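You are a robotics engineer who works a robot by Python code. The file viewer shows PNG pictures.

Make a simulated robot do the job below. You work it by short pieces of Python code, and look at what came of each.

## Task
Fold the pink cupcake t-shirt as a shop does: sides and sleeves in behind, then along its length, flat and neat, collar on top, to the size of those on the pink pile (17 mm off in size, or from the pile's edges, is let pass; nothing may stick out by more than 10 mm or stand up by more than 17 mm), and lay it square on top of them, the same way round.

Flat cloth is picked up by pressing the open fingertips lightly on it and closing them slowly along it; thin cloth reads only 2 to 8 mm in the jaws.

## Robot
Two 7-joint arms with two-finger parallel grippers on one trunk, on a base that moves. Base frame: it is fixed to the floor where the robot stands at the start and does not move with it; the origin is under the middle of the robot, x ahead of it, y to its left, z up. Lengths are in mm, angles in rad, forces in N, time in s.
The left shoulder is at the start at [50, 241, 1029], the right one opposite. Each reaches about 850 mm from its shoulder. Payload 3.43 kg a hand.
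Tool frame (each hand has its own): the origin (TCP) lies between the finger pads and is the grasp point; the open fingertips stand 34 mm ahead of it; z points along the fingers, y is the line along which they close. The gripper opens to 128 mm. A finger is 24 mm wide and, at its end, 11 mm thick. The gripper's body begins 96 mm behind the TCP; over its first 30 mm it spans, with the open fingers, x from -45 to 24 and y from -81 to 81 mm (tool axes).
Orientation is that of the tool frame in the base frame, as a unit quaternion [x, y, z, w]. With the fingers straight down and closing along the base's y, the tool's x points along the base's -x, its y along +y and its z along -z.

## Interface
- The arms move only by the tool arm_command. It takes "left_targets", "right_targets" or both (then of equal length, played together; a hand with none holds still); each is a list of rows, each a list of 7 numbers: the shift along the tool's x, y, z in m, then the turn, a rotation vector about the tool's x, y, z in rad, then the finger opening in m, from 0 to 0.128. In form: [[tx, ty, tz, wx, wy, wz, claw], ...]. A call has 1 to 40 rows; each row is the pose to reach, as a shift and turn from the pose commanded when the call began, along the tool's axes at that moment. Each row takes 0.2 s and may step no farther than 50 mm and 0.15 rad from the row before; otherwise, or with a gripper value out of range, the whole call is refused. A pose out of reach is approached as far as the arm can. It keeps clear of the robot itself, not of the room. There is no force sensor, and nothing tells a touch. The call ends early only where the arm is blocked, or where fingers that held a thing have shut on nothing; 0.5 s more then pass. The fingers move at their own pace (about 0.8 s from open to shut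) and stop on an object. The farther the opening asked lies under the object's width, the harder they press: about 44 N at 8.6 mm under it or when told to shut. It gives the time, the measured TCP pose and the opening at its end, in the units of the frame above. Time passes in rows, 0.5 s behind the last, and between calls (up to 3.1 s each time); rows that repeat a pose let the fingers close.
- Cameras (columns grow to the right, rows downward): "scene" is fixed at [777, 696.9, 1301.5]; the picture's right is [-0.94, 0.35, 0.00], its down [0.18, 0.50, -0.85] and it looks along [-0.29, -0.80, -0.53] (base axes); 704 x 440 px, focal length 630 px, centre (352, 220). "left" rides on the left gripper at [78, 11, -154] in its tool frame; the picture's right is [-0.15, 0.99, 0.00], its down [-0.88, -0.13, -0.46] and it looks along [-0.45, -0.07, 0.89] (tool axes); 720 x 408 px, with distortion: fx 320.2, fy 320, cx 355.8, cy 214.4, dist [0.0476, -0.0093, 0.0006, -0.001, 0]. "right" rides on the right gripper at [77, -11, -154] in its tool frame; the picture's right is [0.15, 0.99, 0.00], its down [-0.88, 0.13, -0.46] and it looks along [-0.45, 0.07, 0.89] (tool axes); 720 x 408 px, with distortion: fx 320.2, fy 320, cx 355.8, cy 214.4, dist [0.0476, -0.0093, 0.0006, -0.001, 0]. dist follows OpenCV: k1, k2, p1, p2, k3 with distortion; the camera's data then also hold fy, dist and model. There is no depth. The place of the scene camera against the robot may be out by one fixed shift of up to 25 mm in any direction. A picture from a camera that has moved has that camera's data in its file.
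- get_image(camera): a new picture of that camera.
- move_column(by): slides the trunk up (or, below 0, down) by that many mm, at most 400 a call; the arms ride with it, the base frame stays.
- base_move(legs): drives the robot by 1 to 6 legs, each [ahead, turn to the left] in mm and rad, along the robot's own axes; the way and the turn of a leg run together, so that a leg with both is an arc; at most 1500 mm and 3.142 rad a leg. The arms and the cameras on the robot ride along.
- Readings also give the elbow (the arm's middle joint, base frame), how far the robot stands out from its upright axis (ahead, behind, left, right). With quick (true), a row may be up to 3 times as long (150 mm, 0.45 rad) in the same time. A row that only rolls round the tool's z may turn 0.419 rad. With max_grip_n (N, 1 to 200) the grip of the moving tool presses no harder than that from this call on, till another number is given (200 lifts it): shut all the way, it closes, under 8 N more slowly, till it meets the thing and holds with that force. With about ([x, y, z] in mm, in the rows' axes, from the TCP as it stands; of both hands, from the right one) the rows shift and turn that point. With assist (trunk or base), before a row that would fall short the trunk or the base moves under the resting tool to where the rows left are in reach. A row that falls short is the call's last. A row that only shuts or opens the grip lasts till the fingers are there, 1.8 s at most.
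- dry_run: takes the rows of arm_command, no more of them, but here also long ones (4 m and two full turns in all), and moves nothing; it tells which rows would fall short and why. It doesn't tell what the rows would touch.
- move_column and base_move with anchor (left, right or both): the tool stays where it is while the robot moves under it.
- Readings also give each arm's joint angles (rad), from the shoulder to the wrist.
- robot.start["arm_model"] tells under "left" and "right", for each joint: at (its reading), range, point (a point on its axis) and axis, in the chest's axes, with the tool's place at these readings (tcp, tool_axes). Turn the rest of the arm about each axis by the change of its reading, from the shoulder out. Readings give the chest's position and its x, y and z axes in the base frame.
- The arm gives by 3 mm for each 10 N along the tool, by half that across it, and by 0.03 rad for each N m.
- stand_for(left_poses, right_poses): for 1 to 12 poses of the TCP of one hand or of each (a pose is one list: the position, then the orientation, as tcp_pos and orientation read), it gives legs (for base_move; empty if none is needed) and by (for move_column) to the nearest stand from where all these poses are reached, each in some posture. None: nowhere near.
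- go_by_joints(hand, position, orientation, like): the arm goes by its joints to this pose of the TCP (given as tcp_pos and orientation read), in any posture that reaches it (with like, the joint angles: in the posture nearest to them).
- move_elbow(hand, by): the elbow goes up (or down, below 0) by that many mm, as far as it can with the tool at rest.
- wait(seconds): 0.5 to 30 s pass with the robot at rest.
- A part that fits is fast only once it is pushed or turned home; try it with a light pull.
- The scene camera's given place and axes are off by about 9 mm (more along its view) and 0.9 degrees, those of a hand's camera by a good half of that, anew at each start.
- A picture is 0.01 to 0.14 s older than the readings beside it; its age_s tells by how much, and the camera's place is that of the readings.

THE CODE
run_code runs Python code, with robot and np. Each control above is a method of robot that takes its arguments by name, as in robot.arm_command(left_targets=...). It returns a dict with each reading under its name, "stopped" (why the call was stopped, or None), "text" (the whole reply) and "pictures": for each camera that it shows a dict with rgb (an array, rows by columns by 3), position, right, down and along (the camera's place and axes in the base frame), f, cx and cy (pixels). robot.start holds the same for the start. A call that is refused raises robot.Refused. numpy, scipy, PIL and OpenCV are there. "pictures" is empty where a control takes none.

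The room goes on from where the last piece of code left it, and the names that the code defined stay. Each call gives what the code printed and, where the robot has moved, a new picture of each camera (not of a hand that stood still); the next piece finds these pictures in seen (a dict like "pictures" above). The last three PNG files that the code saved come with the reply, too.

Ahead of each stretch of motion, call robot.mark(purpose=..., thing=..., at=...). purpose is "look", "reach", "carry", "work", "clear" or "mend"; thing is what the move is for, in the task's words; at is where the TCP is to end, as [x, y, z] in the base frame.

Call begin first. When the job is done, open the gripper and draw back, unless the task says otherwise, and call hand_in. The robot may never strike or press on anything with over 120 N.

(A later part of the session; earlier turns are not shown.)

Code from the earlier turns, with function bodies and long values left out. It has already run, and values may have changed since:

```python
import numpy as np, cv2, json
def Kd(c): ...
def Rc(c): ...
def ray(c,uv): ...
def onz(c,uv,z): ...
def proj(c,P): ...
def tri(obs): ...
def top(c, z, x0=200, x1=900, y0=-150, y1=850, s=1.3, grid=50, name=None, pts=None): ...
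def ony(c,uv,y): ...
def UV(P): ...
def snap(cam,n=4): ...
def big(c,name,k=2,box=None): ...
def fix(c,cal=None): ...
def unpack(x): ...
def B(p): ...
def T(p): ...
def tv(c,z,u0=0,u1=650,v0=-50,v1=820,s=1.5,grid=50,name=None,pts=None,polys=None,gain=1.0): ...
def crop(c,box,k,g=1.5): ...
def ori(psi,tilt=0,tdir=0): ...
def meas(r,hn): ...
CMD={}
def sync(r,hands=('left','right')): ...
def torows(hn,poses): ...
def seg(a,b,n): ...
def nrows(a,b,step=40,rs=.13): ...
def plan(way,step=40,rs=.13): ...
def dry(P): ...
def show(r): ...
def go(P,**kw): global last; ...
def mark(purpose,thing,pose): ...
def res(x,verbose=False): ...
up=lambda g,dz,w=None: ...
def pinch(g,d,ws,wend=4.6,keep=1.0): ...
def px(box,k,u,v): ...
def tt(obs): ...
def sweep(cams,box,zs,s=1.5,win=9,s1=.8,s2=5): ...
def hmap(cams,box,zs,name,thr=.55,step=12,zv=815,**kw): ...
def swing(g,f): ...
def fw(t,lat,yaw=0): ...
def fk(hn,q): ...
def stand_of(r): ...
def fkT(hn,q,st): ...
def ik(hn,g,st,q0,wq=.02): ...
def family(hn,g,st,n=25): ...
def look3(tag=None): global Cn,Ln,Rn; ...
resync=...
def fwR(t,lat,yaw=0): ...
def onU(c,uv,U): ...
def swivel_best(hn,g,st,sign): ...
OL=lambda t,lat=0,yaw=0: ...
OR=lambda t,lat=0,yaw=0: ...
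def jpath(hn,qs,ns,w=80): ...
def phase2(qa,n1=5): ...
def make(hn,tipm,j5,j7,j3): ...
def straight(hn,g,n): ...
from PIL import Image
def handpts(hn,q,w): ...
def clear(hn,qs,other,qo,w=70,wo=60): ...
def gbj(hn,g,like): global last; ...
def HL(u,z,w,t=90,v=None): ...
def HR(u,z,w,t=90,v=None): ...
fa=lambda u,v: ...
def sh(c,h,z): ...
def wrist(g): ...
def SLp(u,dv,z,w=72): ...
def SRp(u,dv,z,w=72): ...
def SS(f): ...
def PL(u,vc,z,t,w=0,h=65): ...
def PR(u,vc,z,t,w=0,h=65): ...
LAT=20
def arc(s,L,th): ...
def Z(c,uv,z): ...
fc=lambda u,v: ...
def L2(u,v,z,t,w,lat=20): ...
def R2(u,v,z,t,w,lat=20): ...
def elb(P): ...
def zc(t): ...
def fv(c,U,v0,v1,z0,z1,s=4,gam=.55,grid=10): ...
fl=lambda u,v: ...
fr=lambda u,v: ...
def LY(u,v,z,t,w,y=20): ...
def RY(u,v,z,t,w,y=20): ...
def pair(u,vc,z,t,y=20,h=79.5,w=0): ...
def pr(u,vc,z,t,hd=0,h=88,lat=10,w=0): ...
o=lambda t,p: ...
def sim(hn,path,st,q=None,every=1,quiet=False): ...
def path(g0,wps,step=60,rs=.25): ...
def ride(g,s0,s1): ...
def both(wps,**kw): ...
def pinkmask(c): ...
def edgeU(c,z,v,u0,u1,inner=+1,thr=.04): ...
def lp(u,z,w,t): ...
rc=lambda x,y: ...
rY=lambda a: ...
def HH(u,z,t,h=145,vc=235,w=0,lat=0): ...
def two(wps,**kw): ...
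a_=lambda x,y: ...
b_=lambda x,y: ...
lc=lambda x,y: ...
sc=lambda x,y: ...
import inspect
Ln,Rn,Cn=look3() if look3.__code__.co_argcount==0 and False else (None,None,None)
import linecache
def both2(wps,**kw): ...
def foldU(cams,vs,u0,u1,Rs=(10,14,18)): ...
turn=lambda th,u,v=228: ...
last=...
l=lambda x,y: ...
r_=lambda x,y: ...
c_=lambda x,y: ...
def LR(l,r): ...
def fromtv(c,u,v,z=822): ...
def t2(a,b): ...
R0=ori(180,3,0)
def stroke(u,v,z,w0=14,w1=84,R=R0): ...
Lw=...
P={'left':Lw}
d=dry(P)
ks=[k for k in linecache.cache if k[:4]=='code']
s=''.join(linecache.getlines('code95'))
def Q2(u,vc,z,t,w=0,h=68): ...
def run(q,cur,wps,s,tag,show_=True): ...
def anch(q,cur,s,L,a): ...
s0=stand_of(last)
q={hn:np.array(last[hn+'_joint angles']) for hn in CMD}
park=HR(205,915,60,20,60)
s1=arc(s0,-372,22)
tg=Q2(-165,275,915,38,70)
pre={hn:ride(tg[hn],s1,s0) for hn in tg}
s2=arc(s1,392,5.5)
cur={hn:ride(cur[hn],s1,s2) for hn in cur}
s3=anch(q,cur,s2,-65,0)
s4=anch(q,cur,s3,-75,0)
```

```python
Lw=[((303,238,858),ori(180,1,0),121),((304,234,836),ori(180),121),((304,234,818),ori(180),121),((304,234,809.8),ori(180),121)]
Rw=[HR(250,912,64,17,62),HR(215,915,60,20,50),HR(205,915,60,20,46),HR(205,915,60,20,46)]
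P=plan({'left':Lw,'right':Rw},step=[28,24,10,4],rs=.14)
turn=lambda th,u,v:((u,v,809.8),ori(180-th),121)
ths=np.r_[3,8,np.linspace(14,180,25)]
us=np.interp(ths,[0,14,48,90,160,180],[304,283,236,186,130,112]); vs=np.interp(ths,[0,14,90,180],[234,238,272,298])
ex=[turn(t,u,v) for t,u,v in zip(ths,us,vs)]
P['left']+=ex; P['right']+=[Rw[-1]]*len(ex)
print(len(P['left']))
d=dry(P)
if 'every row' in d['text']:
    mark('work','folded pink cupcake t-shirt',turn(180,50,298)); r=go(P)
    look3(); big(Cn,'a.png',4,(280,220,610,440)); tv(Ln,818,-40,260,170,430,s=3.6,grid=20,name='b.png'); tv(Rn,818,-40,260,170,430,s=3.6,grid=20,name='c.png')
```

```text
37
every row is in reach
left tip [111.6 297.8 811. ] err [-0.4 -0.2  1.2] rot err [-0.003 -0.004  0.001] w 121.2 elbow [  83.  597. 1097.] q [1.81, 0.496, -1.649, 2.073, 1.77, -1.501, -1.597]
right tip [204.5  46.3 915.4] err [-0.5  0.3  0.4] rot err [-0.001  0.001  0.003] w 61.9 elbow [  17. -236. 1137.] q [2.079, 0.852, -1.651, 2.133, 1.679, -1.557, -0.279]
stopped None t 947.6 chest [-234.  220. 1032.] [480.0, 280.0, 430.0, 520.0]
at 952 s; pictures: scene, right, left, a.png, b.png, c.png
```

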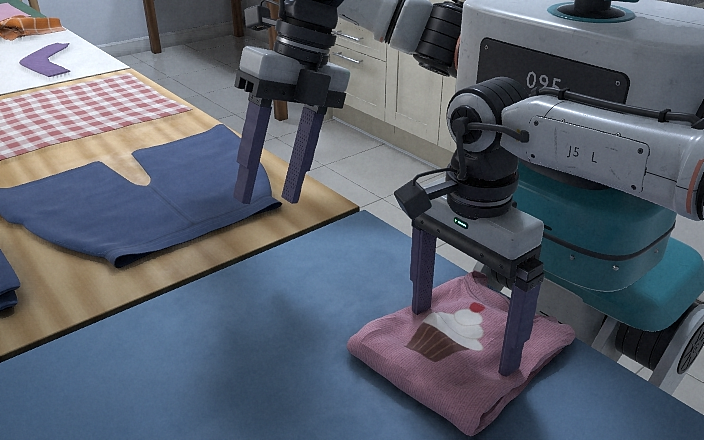

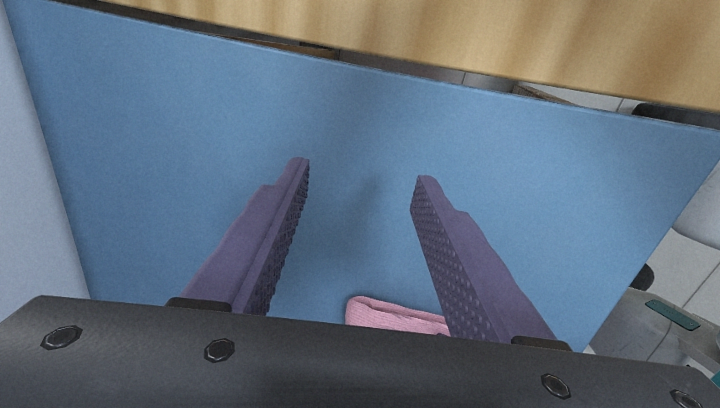

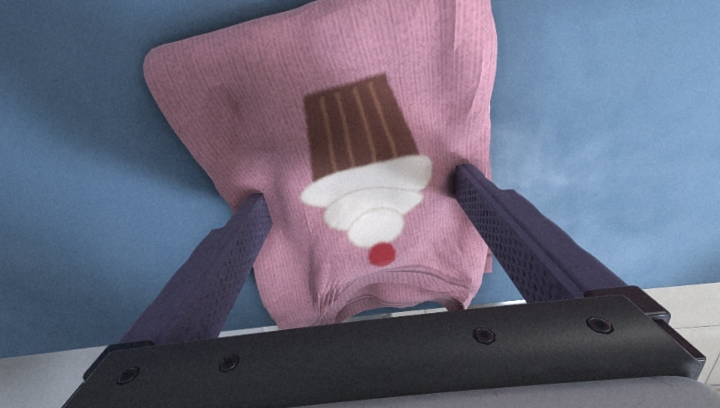

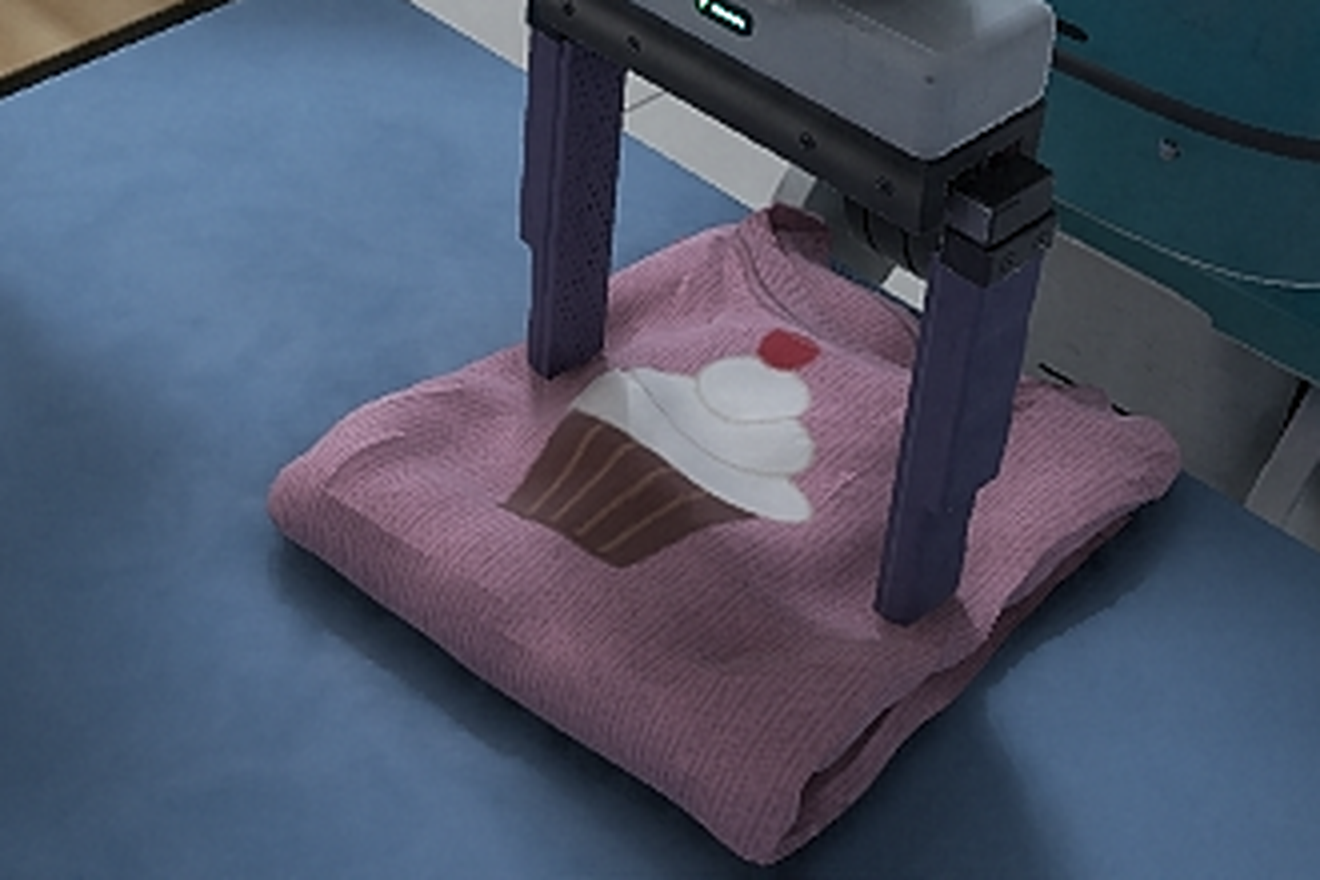

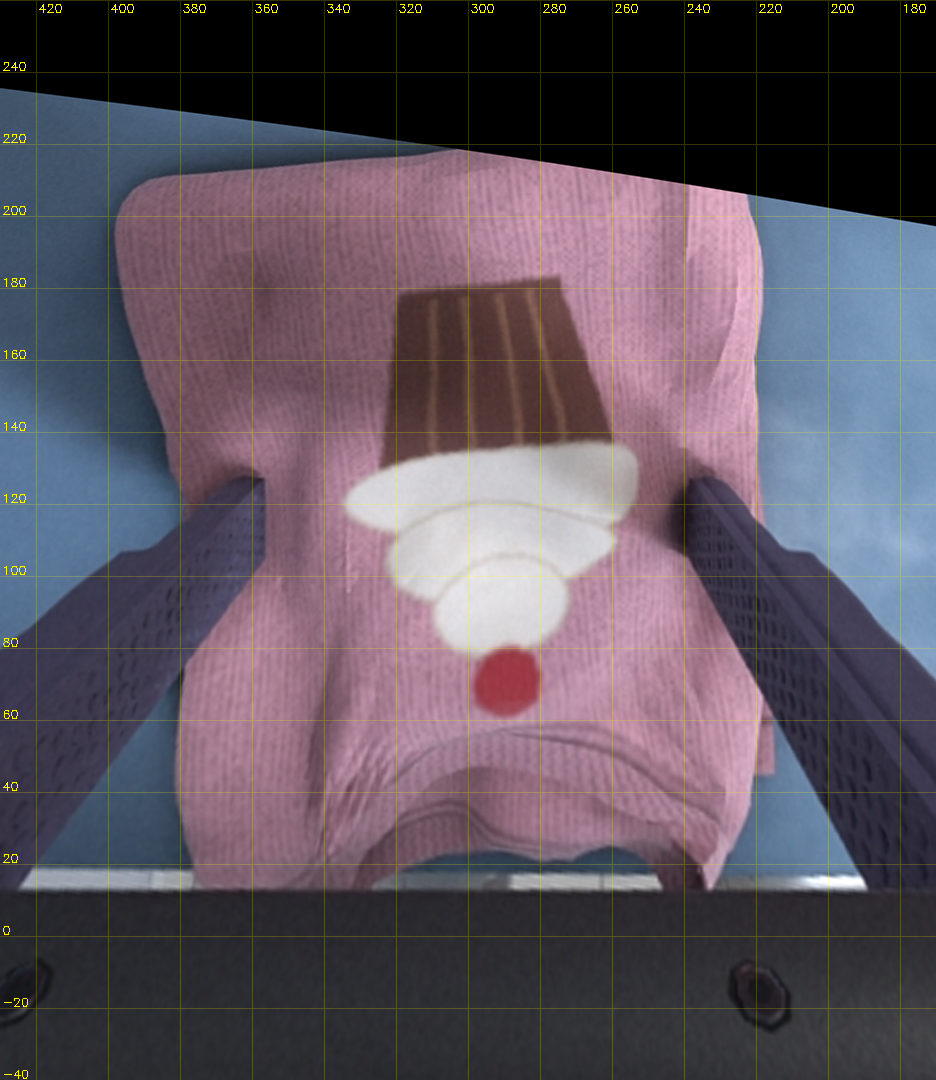

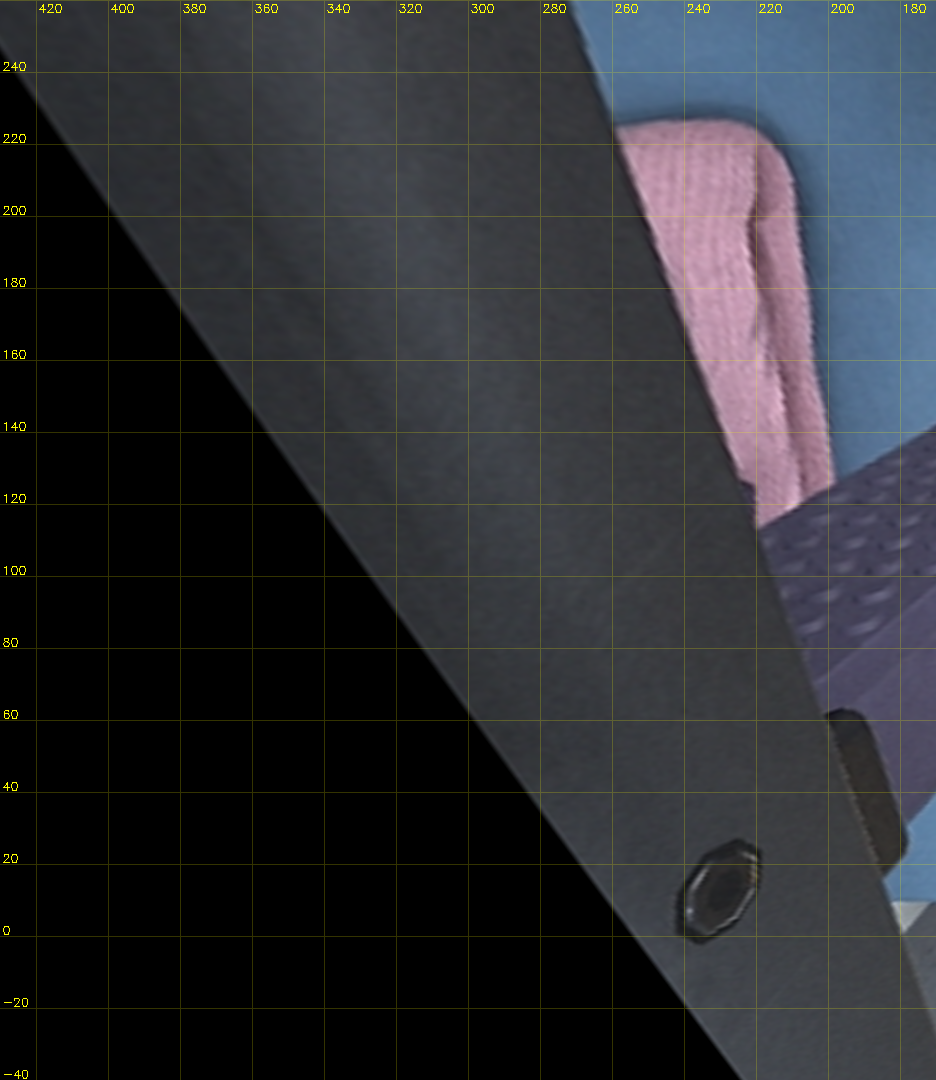

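```python
L=[turn(t,u,298) for t,u in zip([182,184,185,185,185,185,185,185],[106,97,88,79,70,61,52,52])]
Rz=ori(-5)
L+=[((52,298,817),Rz,121),((53,298,836),Rz,121),((58,299,866),ori(0),116),((70,300,894),ori(10),106)]
P={'left':L}
d=dry(P)
if 'every row' in d['text']:
    mark('work','folded pink cupcake t-shirt',turn(185,52,298)); r=go(P)
    look3(); big(Cn,'a.png',4,(330,210,660,430)); tv(Ln,815,-100,200,160,440,s=3.3,grid=20,name='b.png')
```

```text
every row is in reach
Traceback (most recent call last):
  File "code296", line 7, in <module>
    mark('work','folded pink cupcake t-shirt',turn(185,52,298)); r=go(P)
                                                                   ~~^^^
  File "code9", line 41, in go
    r=robot.arm_command(**{k+'_targets':torows(k,v) for k,v in P.items()},**kw);last=r
Refused: row 12 steps farther than a row can; nothing moved
at 957 s; pictures: scene
```

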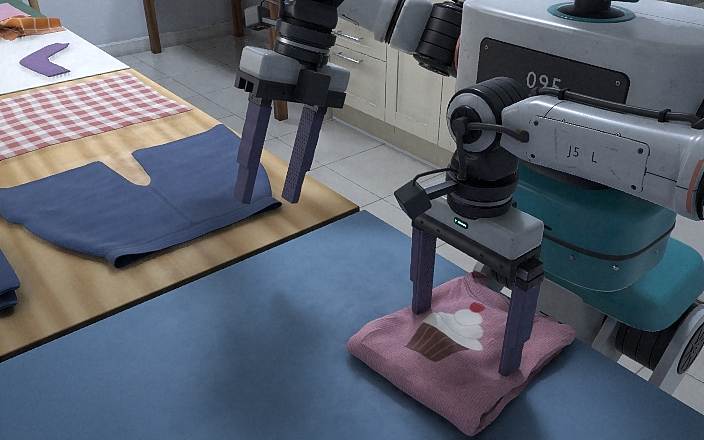

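```python
L[-1]=((70,300,894),ori(7),106)
P={'left':L}
mark('work','folded pink cupcake t-shirt',turn(185,52,298)); r=go(P)
look3(); big(Cn,'a.png',4,(330,210,660,430)); tv(Ln,815,-100,200,160,440,s=3.3,grid=20,name='b.png')
```

```text
left tip [ 69.6 300.2 894.8] err [-0.4  0.2  0.8] rot err [ 0.002 -0.002  0.002] w 106.3 elbow [  64.  600. 1149.] q [1.993, 0.506, -1.515, 2.124, 2.021, -1.599, -1.403]
right tip [204.5  46.3 915.6] err [-0.5  0.3  0.6] rot err [-0.001  0.001  0.003] w 61.9 elbow [  17. -237. 1138.] q [2.077, 0.852, -1.651, 2.135, 1.679, -1.557, -0.279]
stopped None t 960.7 chest [-234.  220. 1032.] [480.0, 280.0, 430.0, 520.0]
at 961 s; pictures: scene, left, a.png, b.png
```

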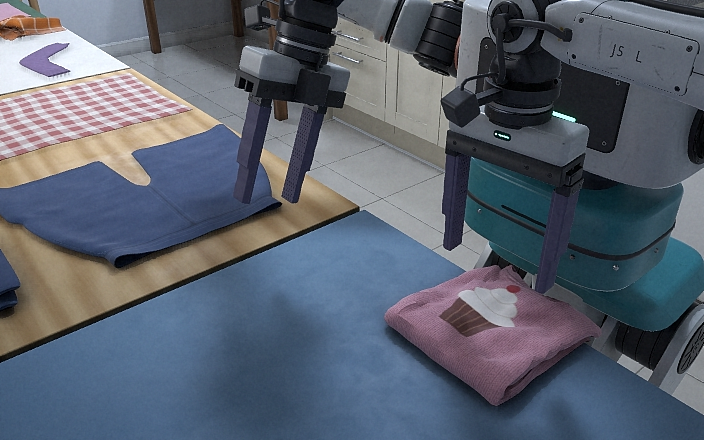

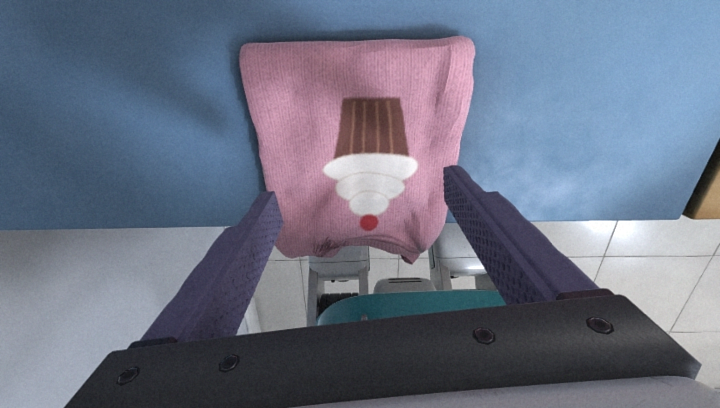

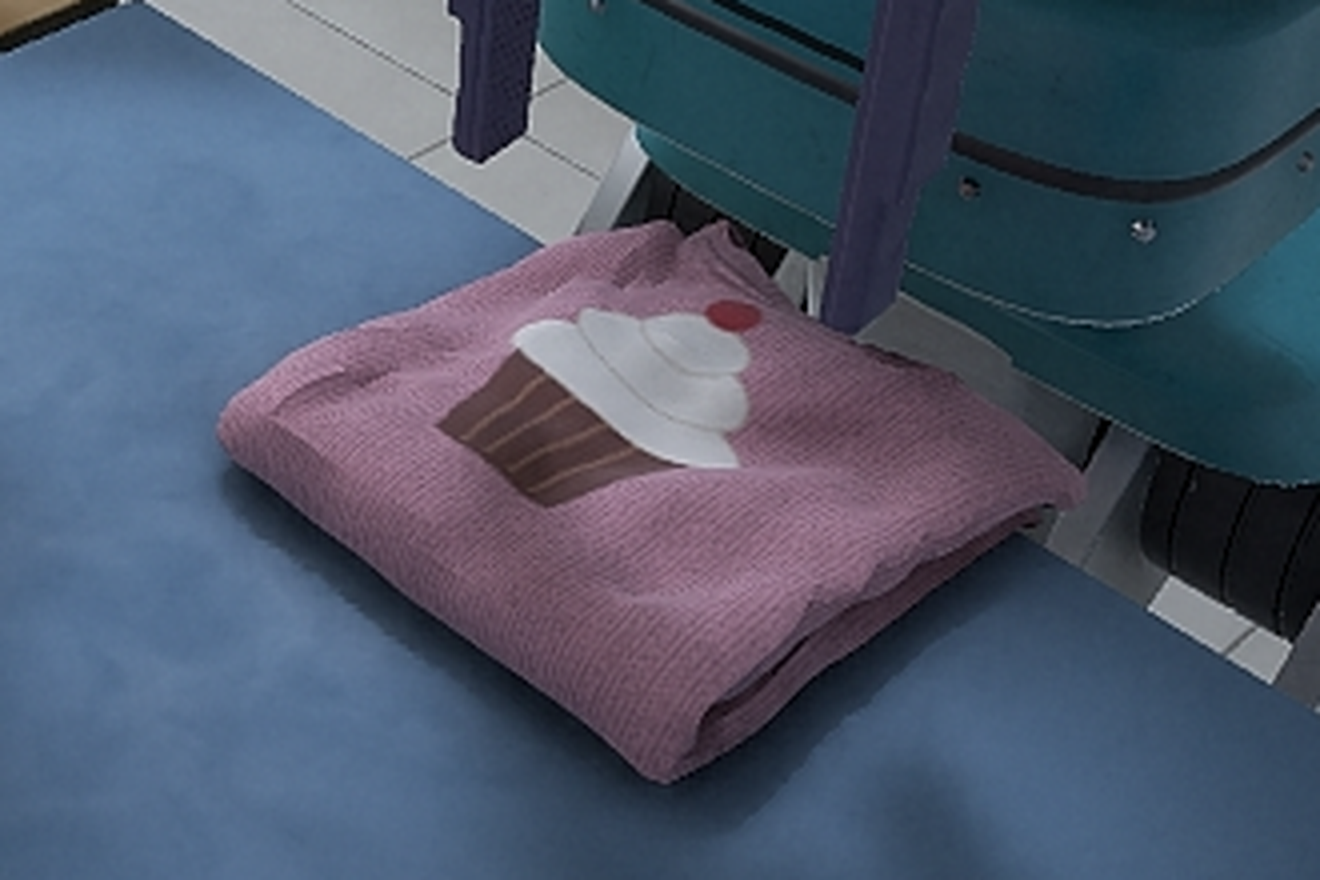

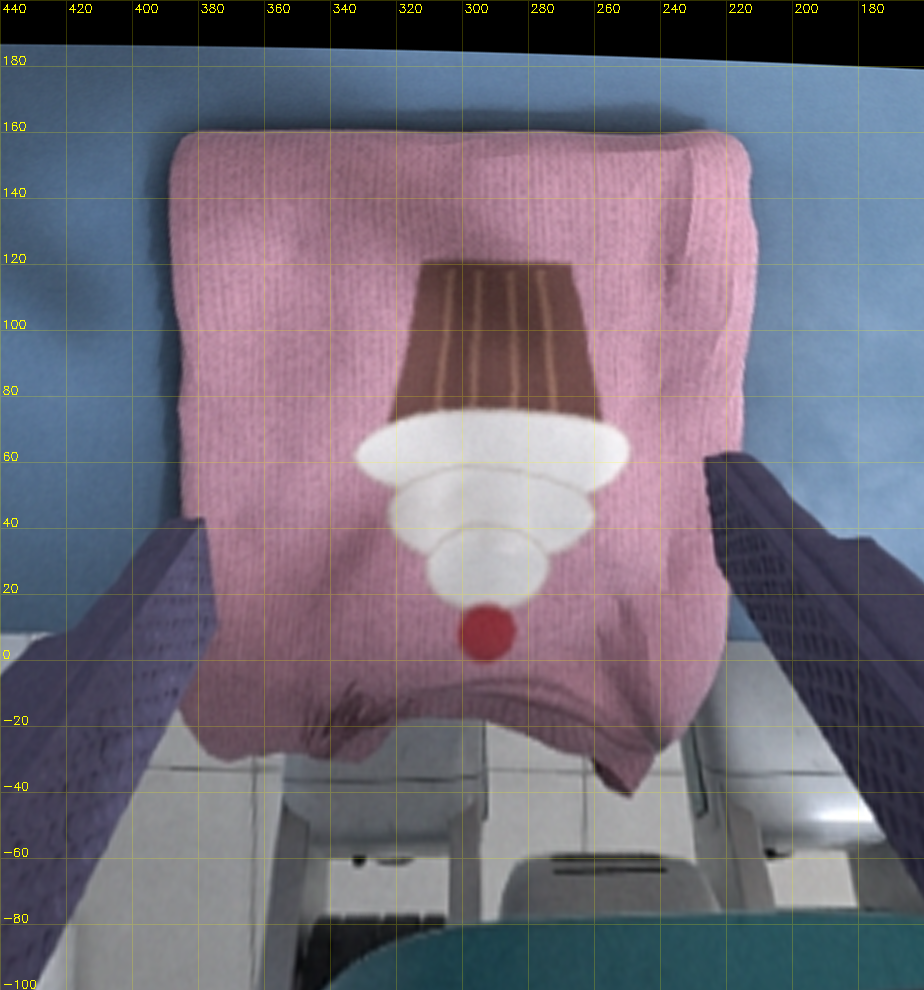

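```python
H_L=Ln
s0=stand_of(last); s1=arc(s0,-372,22)
tg=Q2(-135,292,915,34,70)
pre={hn:ride(tg[hn],s1,s0) for hn in tg};print({k:np.round(v[0]) for k,v in pre.items()})
P=plan({'left':[(np.array([150,290,915.]),ori(45,16,0),84),pre['left']],'right':[HR(210,916,64,26,70),pre['right']]},step=35,rs=.14)
print(len(P['left']));elb(P)
d=dry(P)
if 'every row' in d['text']:
    mark('reach','collar end of the folded pink cupcake t-shirt',PL(-10,304,800,90)); r=go(P)
    if not r['stopped']:
        r=robot.base_move(legs=[[-372,float(np.radians(22))]]); last=r; resync(); show(r); print(stand_of(last))
        W=[Q2(-102,298,845,64,76),Q2(-78,301,794,89,84)]
        P=plan({hn:[w[hn] for w in W] for hn in CMD},step=30,rs=.13)
        d=dry(P)
        if 'every row' in d['text']: go(P)
        look3(); Image.fromarray(np.vstack([fv(Ln,-30,180,430,730,850),fv(Rn,-30,180,430,730,850)])).save('a.png')
        big(Ln,'b.png',4,(260,60,540,330)); big(Rn,'c.png',4,(200,60,480,330))
```

```text
{'left': array([274., 249., 915.]), 'right': array([224., 123., 915.])}
11
[(602, 334), (602, 335), (601, 337), (599, 339), (595, 342), (590, 346), (579, 352), (565, 359), (549, 369), (531, 381), (510, 396)]
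every row is in reach
left tip [274.6 248.5 915.8] err [ 0.1 -0.5  0.8] rot err [ 0.    -0.002  0.003] w 70.2 elbow [  77.  508. 1187.] q [2.11, 0.197, -1.798, 1.861, 1.382, -1.478, -0.204]
right tip [222.8 123.3 915.1] err [-0.7  0.4  0.1] rot err [0.004 0.    0.002] w 70.7 elbow [  42. -210. 1140.] q [2.035, 0.738, -1.667, 2.334, 1.293, -1.395, 0.375]
stopped None t 963.9 chest [-234.  220. 1033.] [550.0, 280.0, 340.0, 500.0]
left tip [-128.   360.8  915.8] err [0. 0. 0.] rot err [0. 0. 0.] w 70.2 elbow [-408.  529. 1187.] q [2.11, 0.199, -1.798, 1.868, 1.382, -1.478, -0.204]
right tip [-128.   224.6  915.3] err [0. 0. 0.] rot err [0. 0. 0.] w 70.7 elbow [-173. -152. 1140.] q [2.035, 0.742, -1.667, 2.334, 1.293, -1.395, 0.37]
stopped None t 966.5 chest [-589.  145. 1033.] [550.0, 280.0, 340.0, 500.0]
(array([-588.56887552,  144.66616319, 1033.1       ]), np.float64(22.922456822963245))
every row is in reach
left tip [-78.5 368.4 793.6] err [-0.5 -0.6 -0.4] rot err [ 0.002 -0.001  0.   ] w 84.2 elbow [-342.  483. 1015.] q [1.559, -0.038, -2.409, 1.841, -0.009, -1.833, 0.826]
right tip [-78.9 233.2 794. ] err [-0.9  0.2  0. ] rot err [ 0.001  0.004 -0.003] w 84.8 elbow [-150.  -44.  949.] q [1.321, 0.389, -2.265, 2.136, -0.429, -1.991, 0.55]
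stopped None t 969.1 chest [-589.  144. 1034.] [560.0, 280.0, 300.0, 410.0]
at 969 s; pictures: scene, right, left, a.png, b.png, c.png
```

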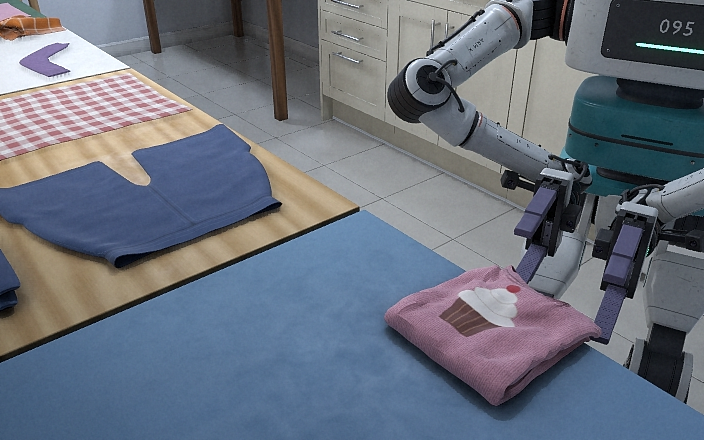

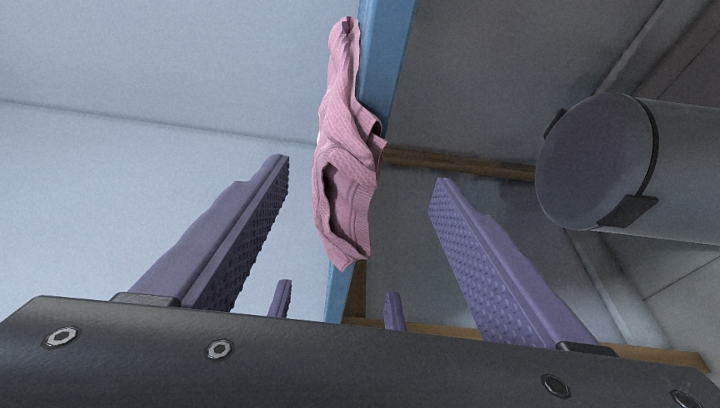

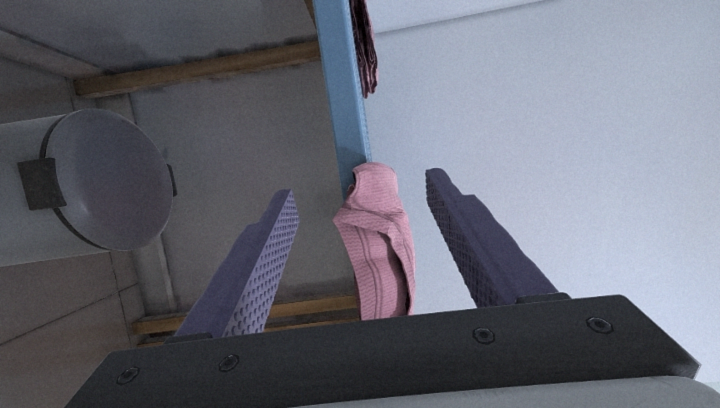

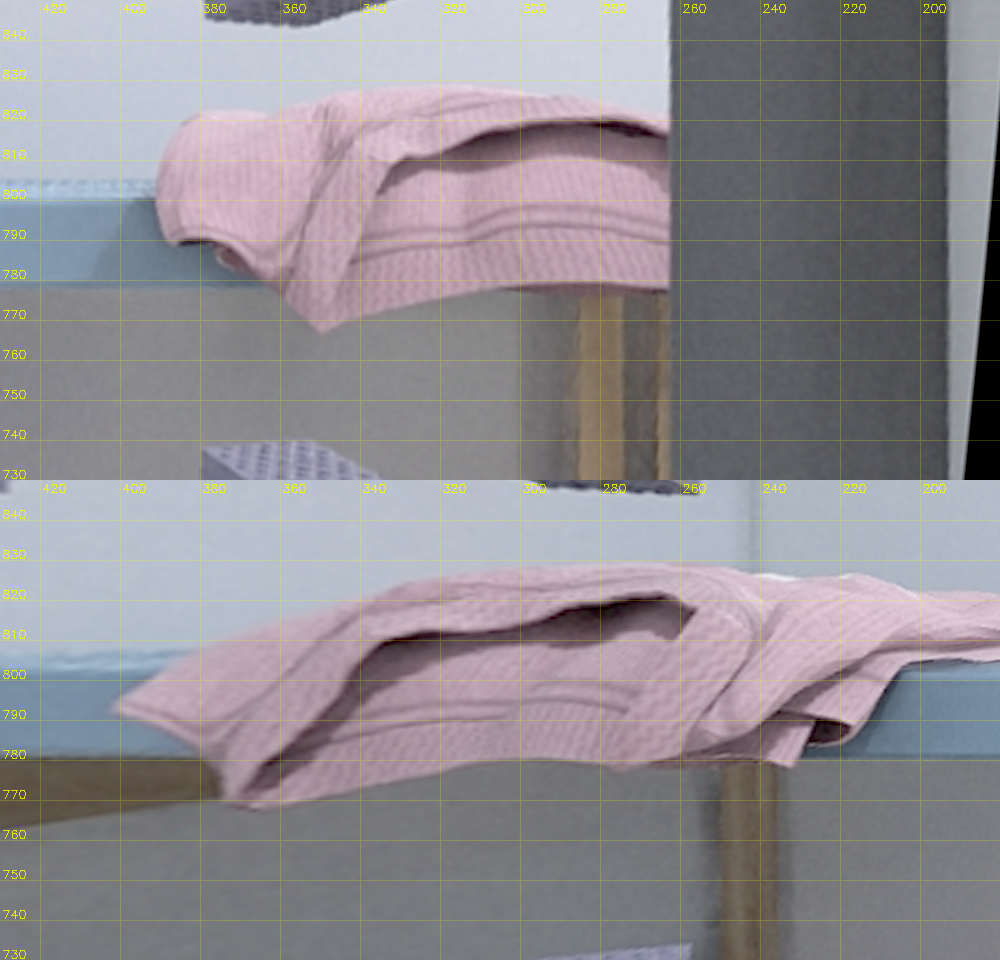

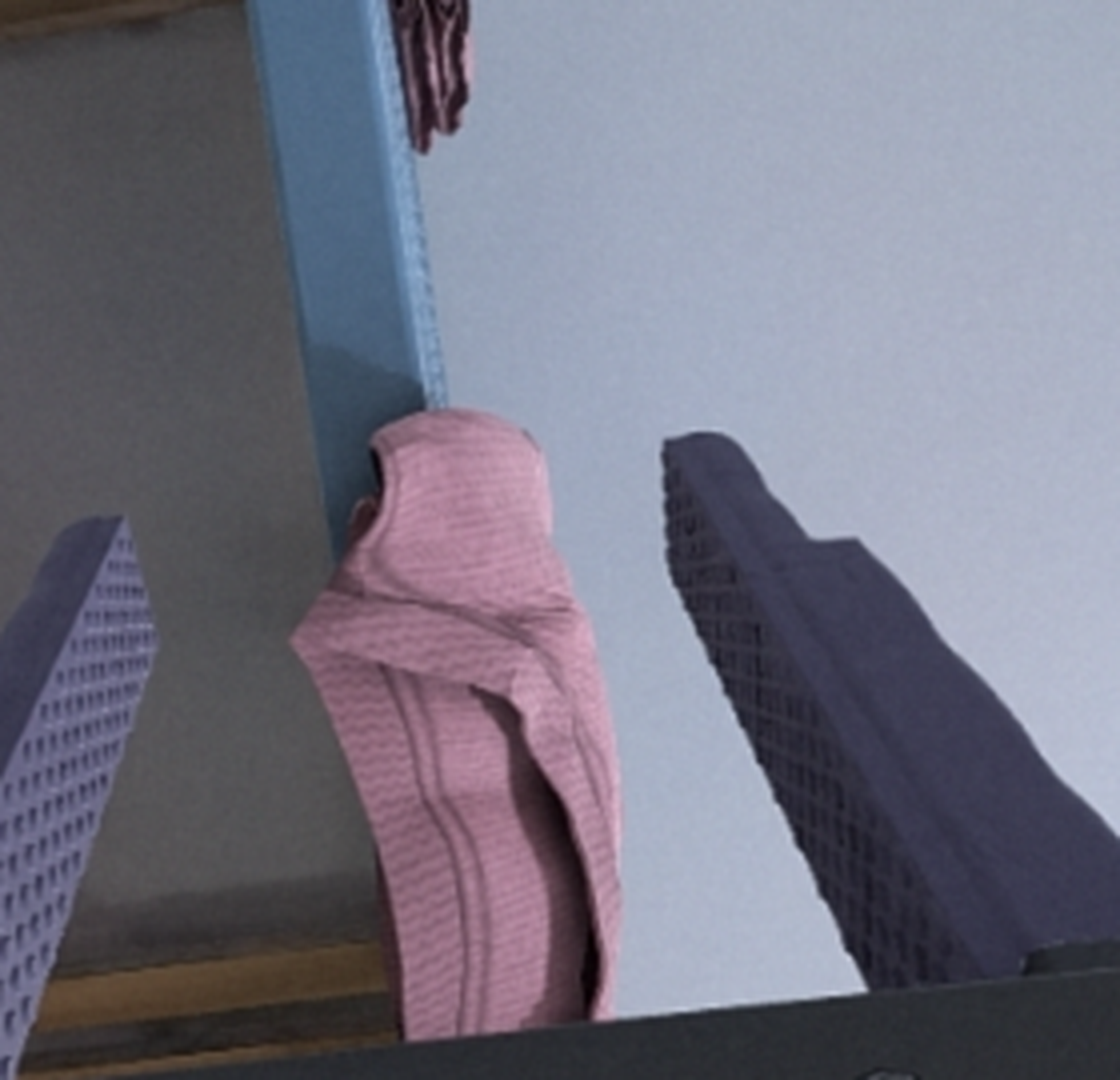

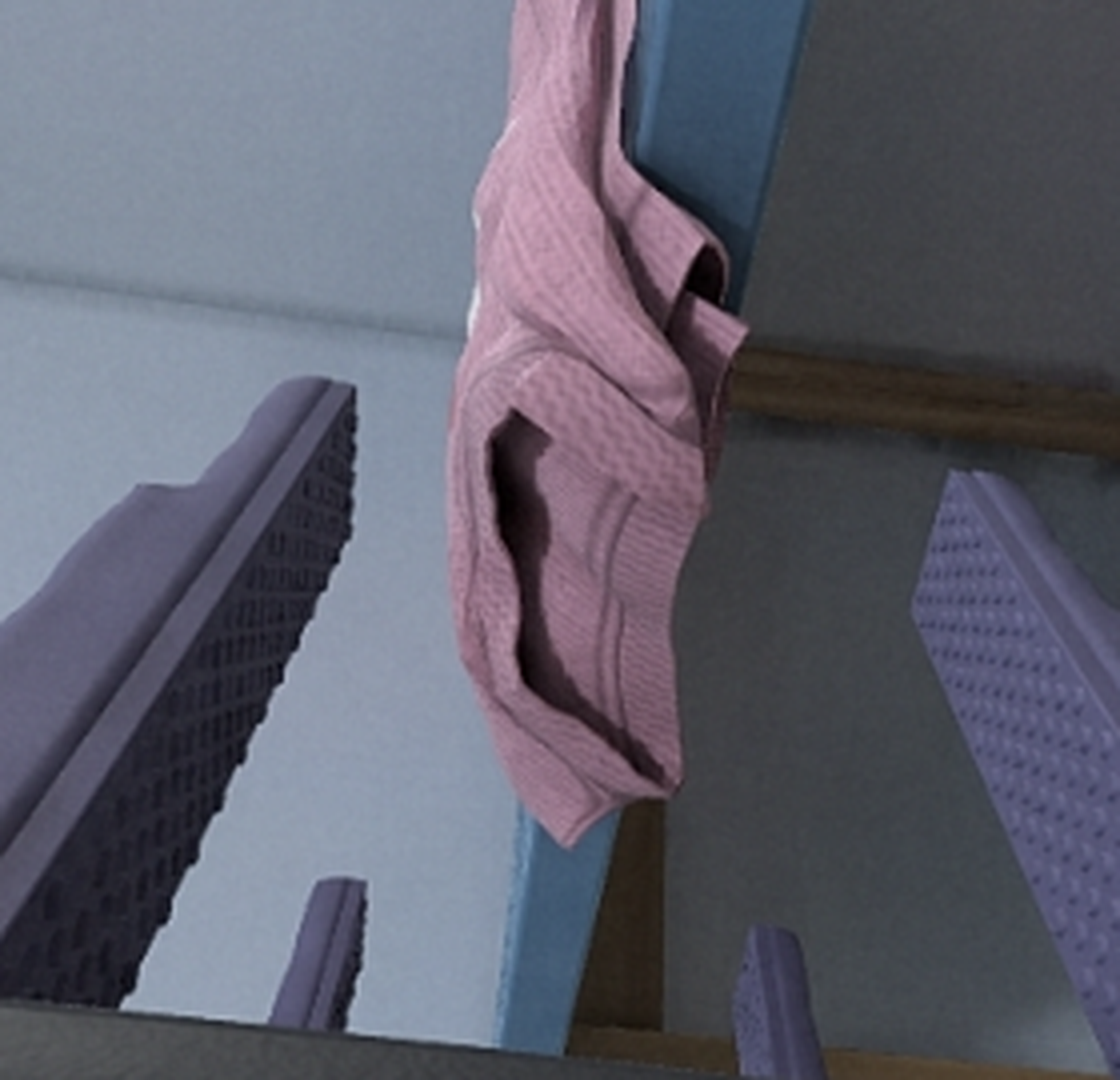

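```python
l=lambda x,y:(260+x/4,60+y/4); r_=lambda x,y:(200+x/4,60+y/4)
for nm,a,b in [('L tip',(290,640),(684,790)),('L shoulder',(372,440),(570,848)),('front band kink',(512,692),(522,682))]:
    print(nm,tt([(Ln,l(*a)),(Rn,r_(*b))]))
for nm,c,uv in [('R back hem',Rn,r_(748,328)),('R front hem bottom',Rn,r_(725,265)),('R front hem top',Rn,r_(703,237)),('R tip',Rn,r_(708,510)),('R shoulder',Rn,r_(692,420)),('table edge/cloth',Rn,r_(627,160)),('L hem',Ln,l(352,505))]:
    print(nm,[np.round(onU(c,uv,u),0).tolist() for u in (-4,-15,-25,-35,-45)])
print(tt([(H_L,(410,262)),(Rn,r_(708,510))]))
big(Rn,'c.png',10,(330,70,410,190)); big(Cn,'d.png',8,(540,290,640,370))
```

```text
L tip (array([-43.6, 351.3, 769.3]), [[-0.2, 0.0], [-0.1, -0.0]])
L shoulder (array([-40.1, 386.6, 791.5]), [[1.5, -0.3], [1.2, 0.2]])
front band kink (array([-31.4, 333.2, 809.9]), [[-0.2, 0.0], [-0.2, -0.0]])
R back hem [[[-4.0, 250.0, 774.0]], [[-15.0, 242.0, 775.0]], [[-25.0, 236.0, 777.0]], [[-35.0, 229.0, 779.0]], [[-45.0, 222.0, 781.0]]]
R front hem bottom [[[-4.0, 237.0, 781.0]], [[-15.0, 230.0, 782.0]], [[-25.0, 224.0, 784.0]], [[-35.0, 218.0, 785.0]], [[-45.0, 212.0, 786.0]]]
R front hem top [[[-4.0, 231.0, 786.0]], [[-15.0, 225.0, 787.0]], [[-25.0, 219.0, 788.0]], [[-35.0, 213.0, 789.0]], [[-45.0, 208.0, 791.0]]]
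R tip [[[-4.0, 299.0, 773.0]], [[-15.0, 289.0, 775.0]], [[-25.0, 280.0, 776.0]], [[-35.0, 271.0, 778.0]], [[-45.0, 262.0, 780.0]]]
R shoulder [[[-4.0, 274.0, 781.0]], [[-15.0, 265.0, 782.0]], [[-25.0, 258.0, 783.0]], [[-35.0, 250.0, 785.0]], [[-45.0, 242.0, 786.0]]]
table edge/cloth [[[-4.0, 219.0, 802.0]], [[-15.0, 213.0, 802.0]], [[-25.0, 208.0, 803.0]], [[-35.0, 202.0, 803.0]], [[-45.0, 197.0, 803.0]]]
L hem [[[-4.0, 374.0, 781.0]], [[-15.0, 374.0, 782.0]], [[-25.0, 374.0, 783.0]], [[-35.0, 375.0, 784.0]], [[-45.0, 375.0, 785.0]]]
(array([-62.8, 245.3, 782.8]), [[-0.4, 0.4], [0.4, -0.9]])
at 969 s; pictures: c.png, d.png
```

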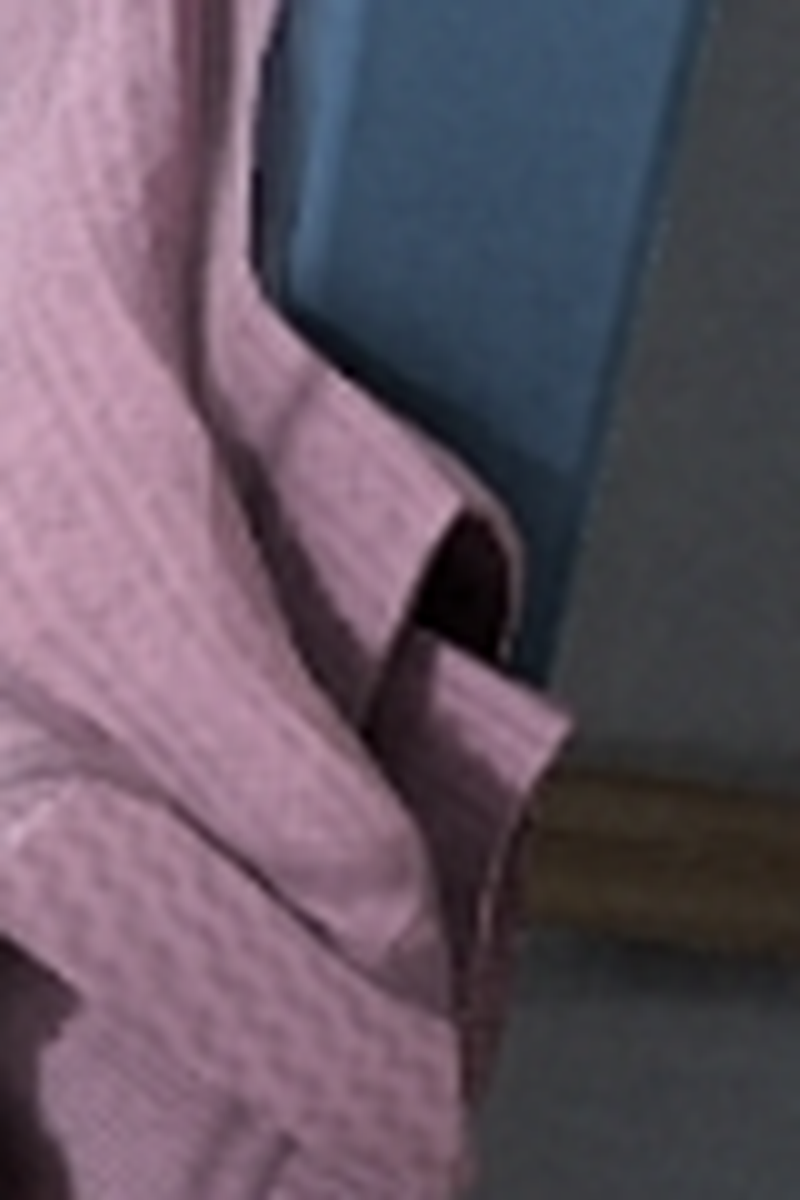

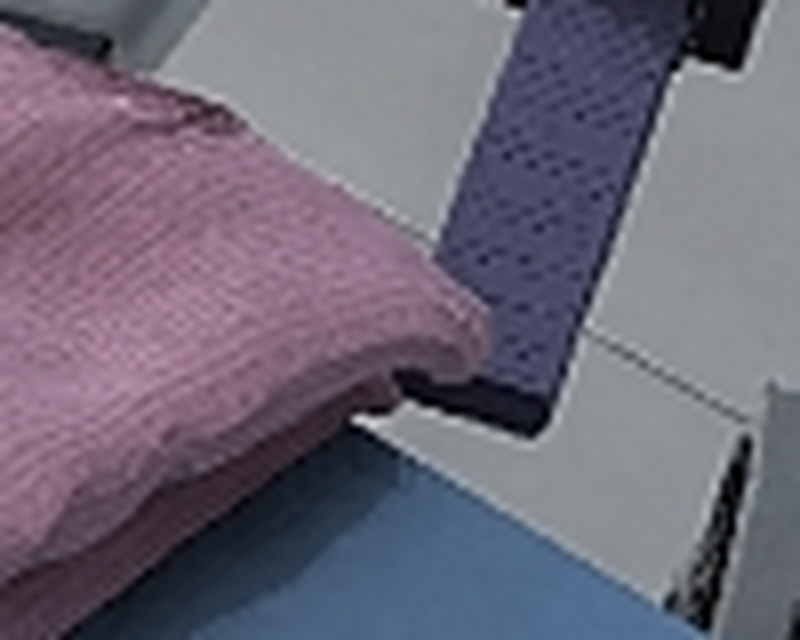

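```python
VC=309
def LP2(u,z,w,t,vc=None,h=69):
    uu,zz,w,t=lp(u,z,w,t); return Q2(uu,VC if vc is None else vc,zz,t,w,h)
def pl2(W,**kw): return plan({hn:[w[hn] for w in W] for hn in ('left','right')},**kw)
W=[LP2(-55,746,94,92,305),LP2(-28,749,94,96,308),LP2(-12.5,758,94,98),LP2(-12.5,767,90,99),LP2(-14,774,86,99),LP2(-15,782,78,98),LP2(-13,791,68,95),LP2(-11.5,797,60,92),LP2(-10.5,801.5,54,88)]
P=pl2(W,step=[20,14,8,6,6,6,6,6,6],rs=.09)
d=dry(P)
if 'every row' in d['text']:
    mark('reach','collar end of the folded pink cupcake t-shirt',P['left'][-1]); go(P)
    look3(); big(Cn,'a.png',5,(440,240,660,400))
    big(Ln,'b.png',4,(240,60,520,340)); big(Rn,'c.png',4,(220,40,500,340))
```

```text
every row is in reach
left tip [ -9.4 377.8 828.1] err [ 0.2 -0.2 -0.3] rot err [0.005 0.    0.001] w 54.2 elbow [-366.  528.  981.] q [1.433, 0.136, -2.068, 1.691, -0.183, -1.578, 0.475]
right tip [ -9.7 240.3 828. ] err [-0.1  0.3 -0.5] rot err [ 0.001 -0.002 -0.003] w 53.7 elbow [-158. -114.  939.] q [1.232, 0.618, -1.93, 2.093, -0.48, -1.653, 0.332]
stopped None t 972.6 chest [-589.  144. 1033.] [630.0, 280.0, 330.0, 470.0]
at 975 s; pictures: scene, right, left, a.png, b.png, c.png
```

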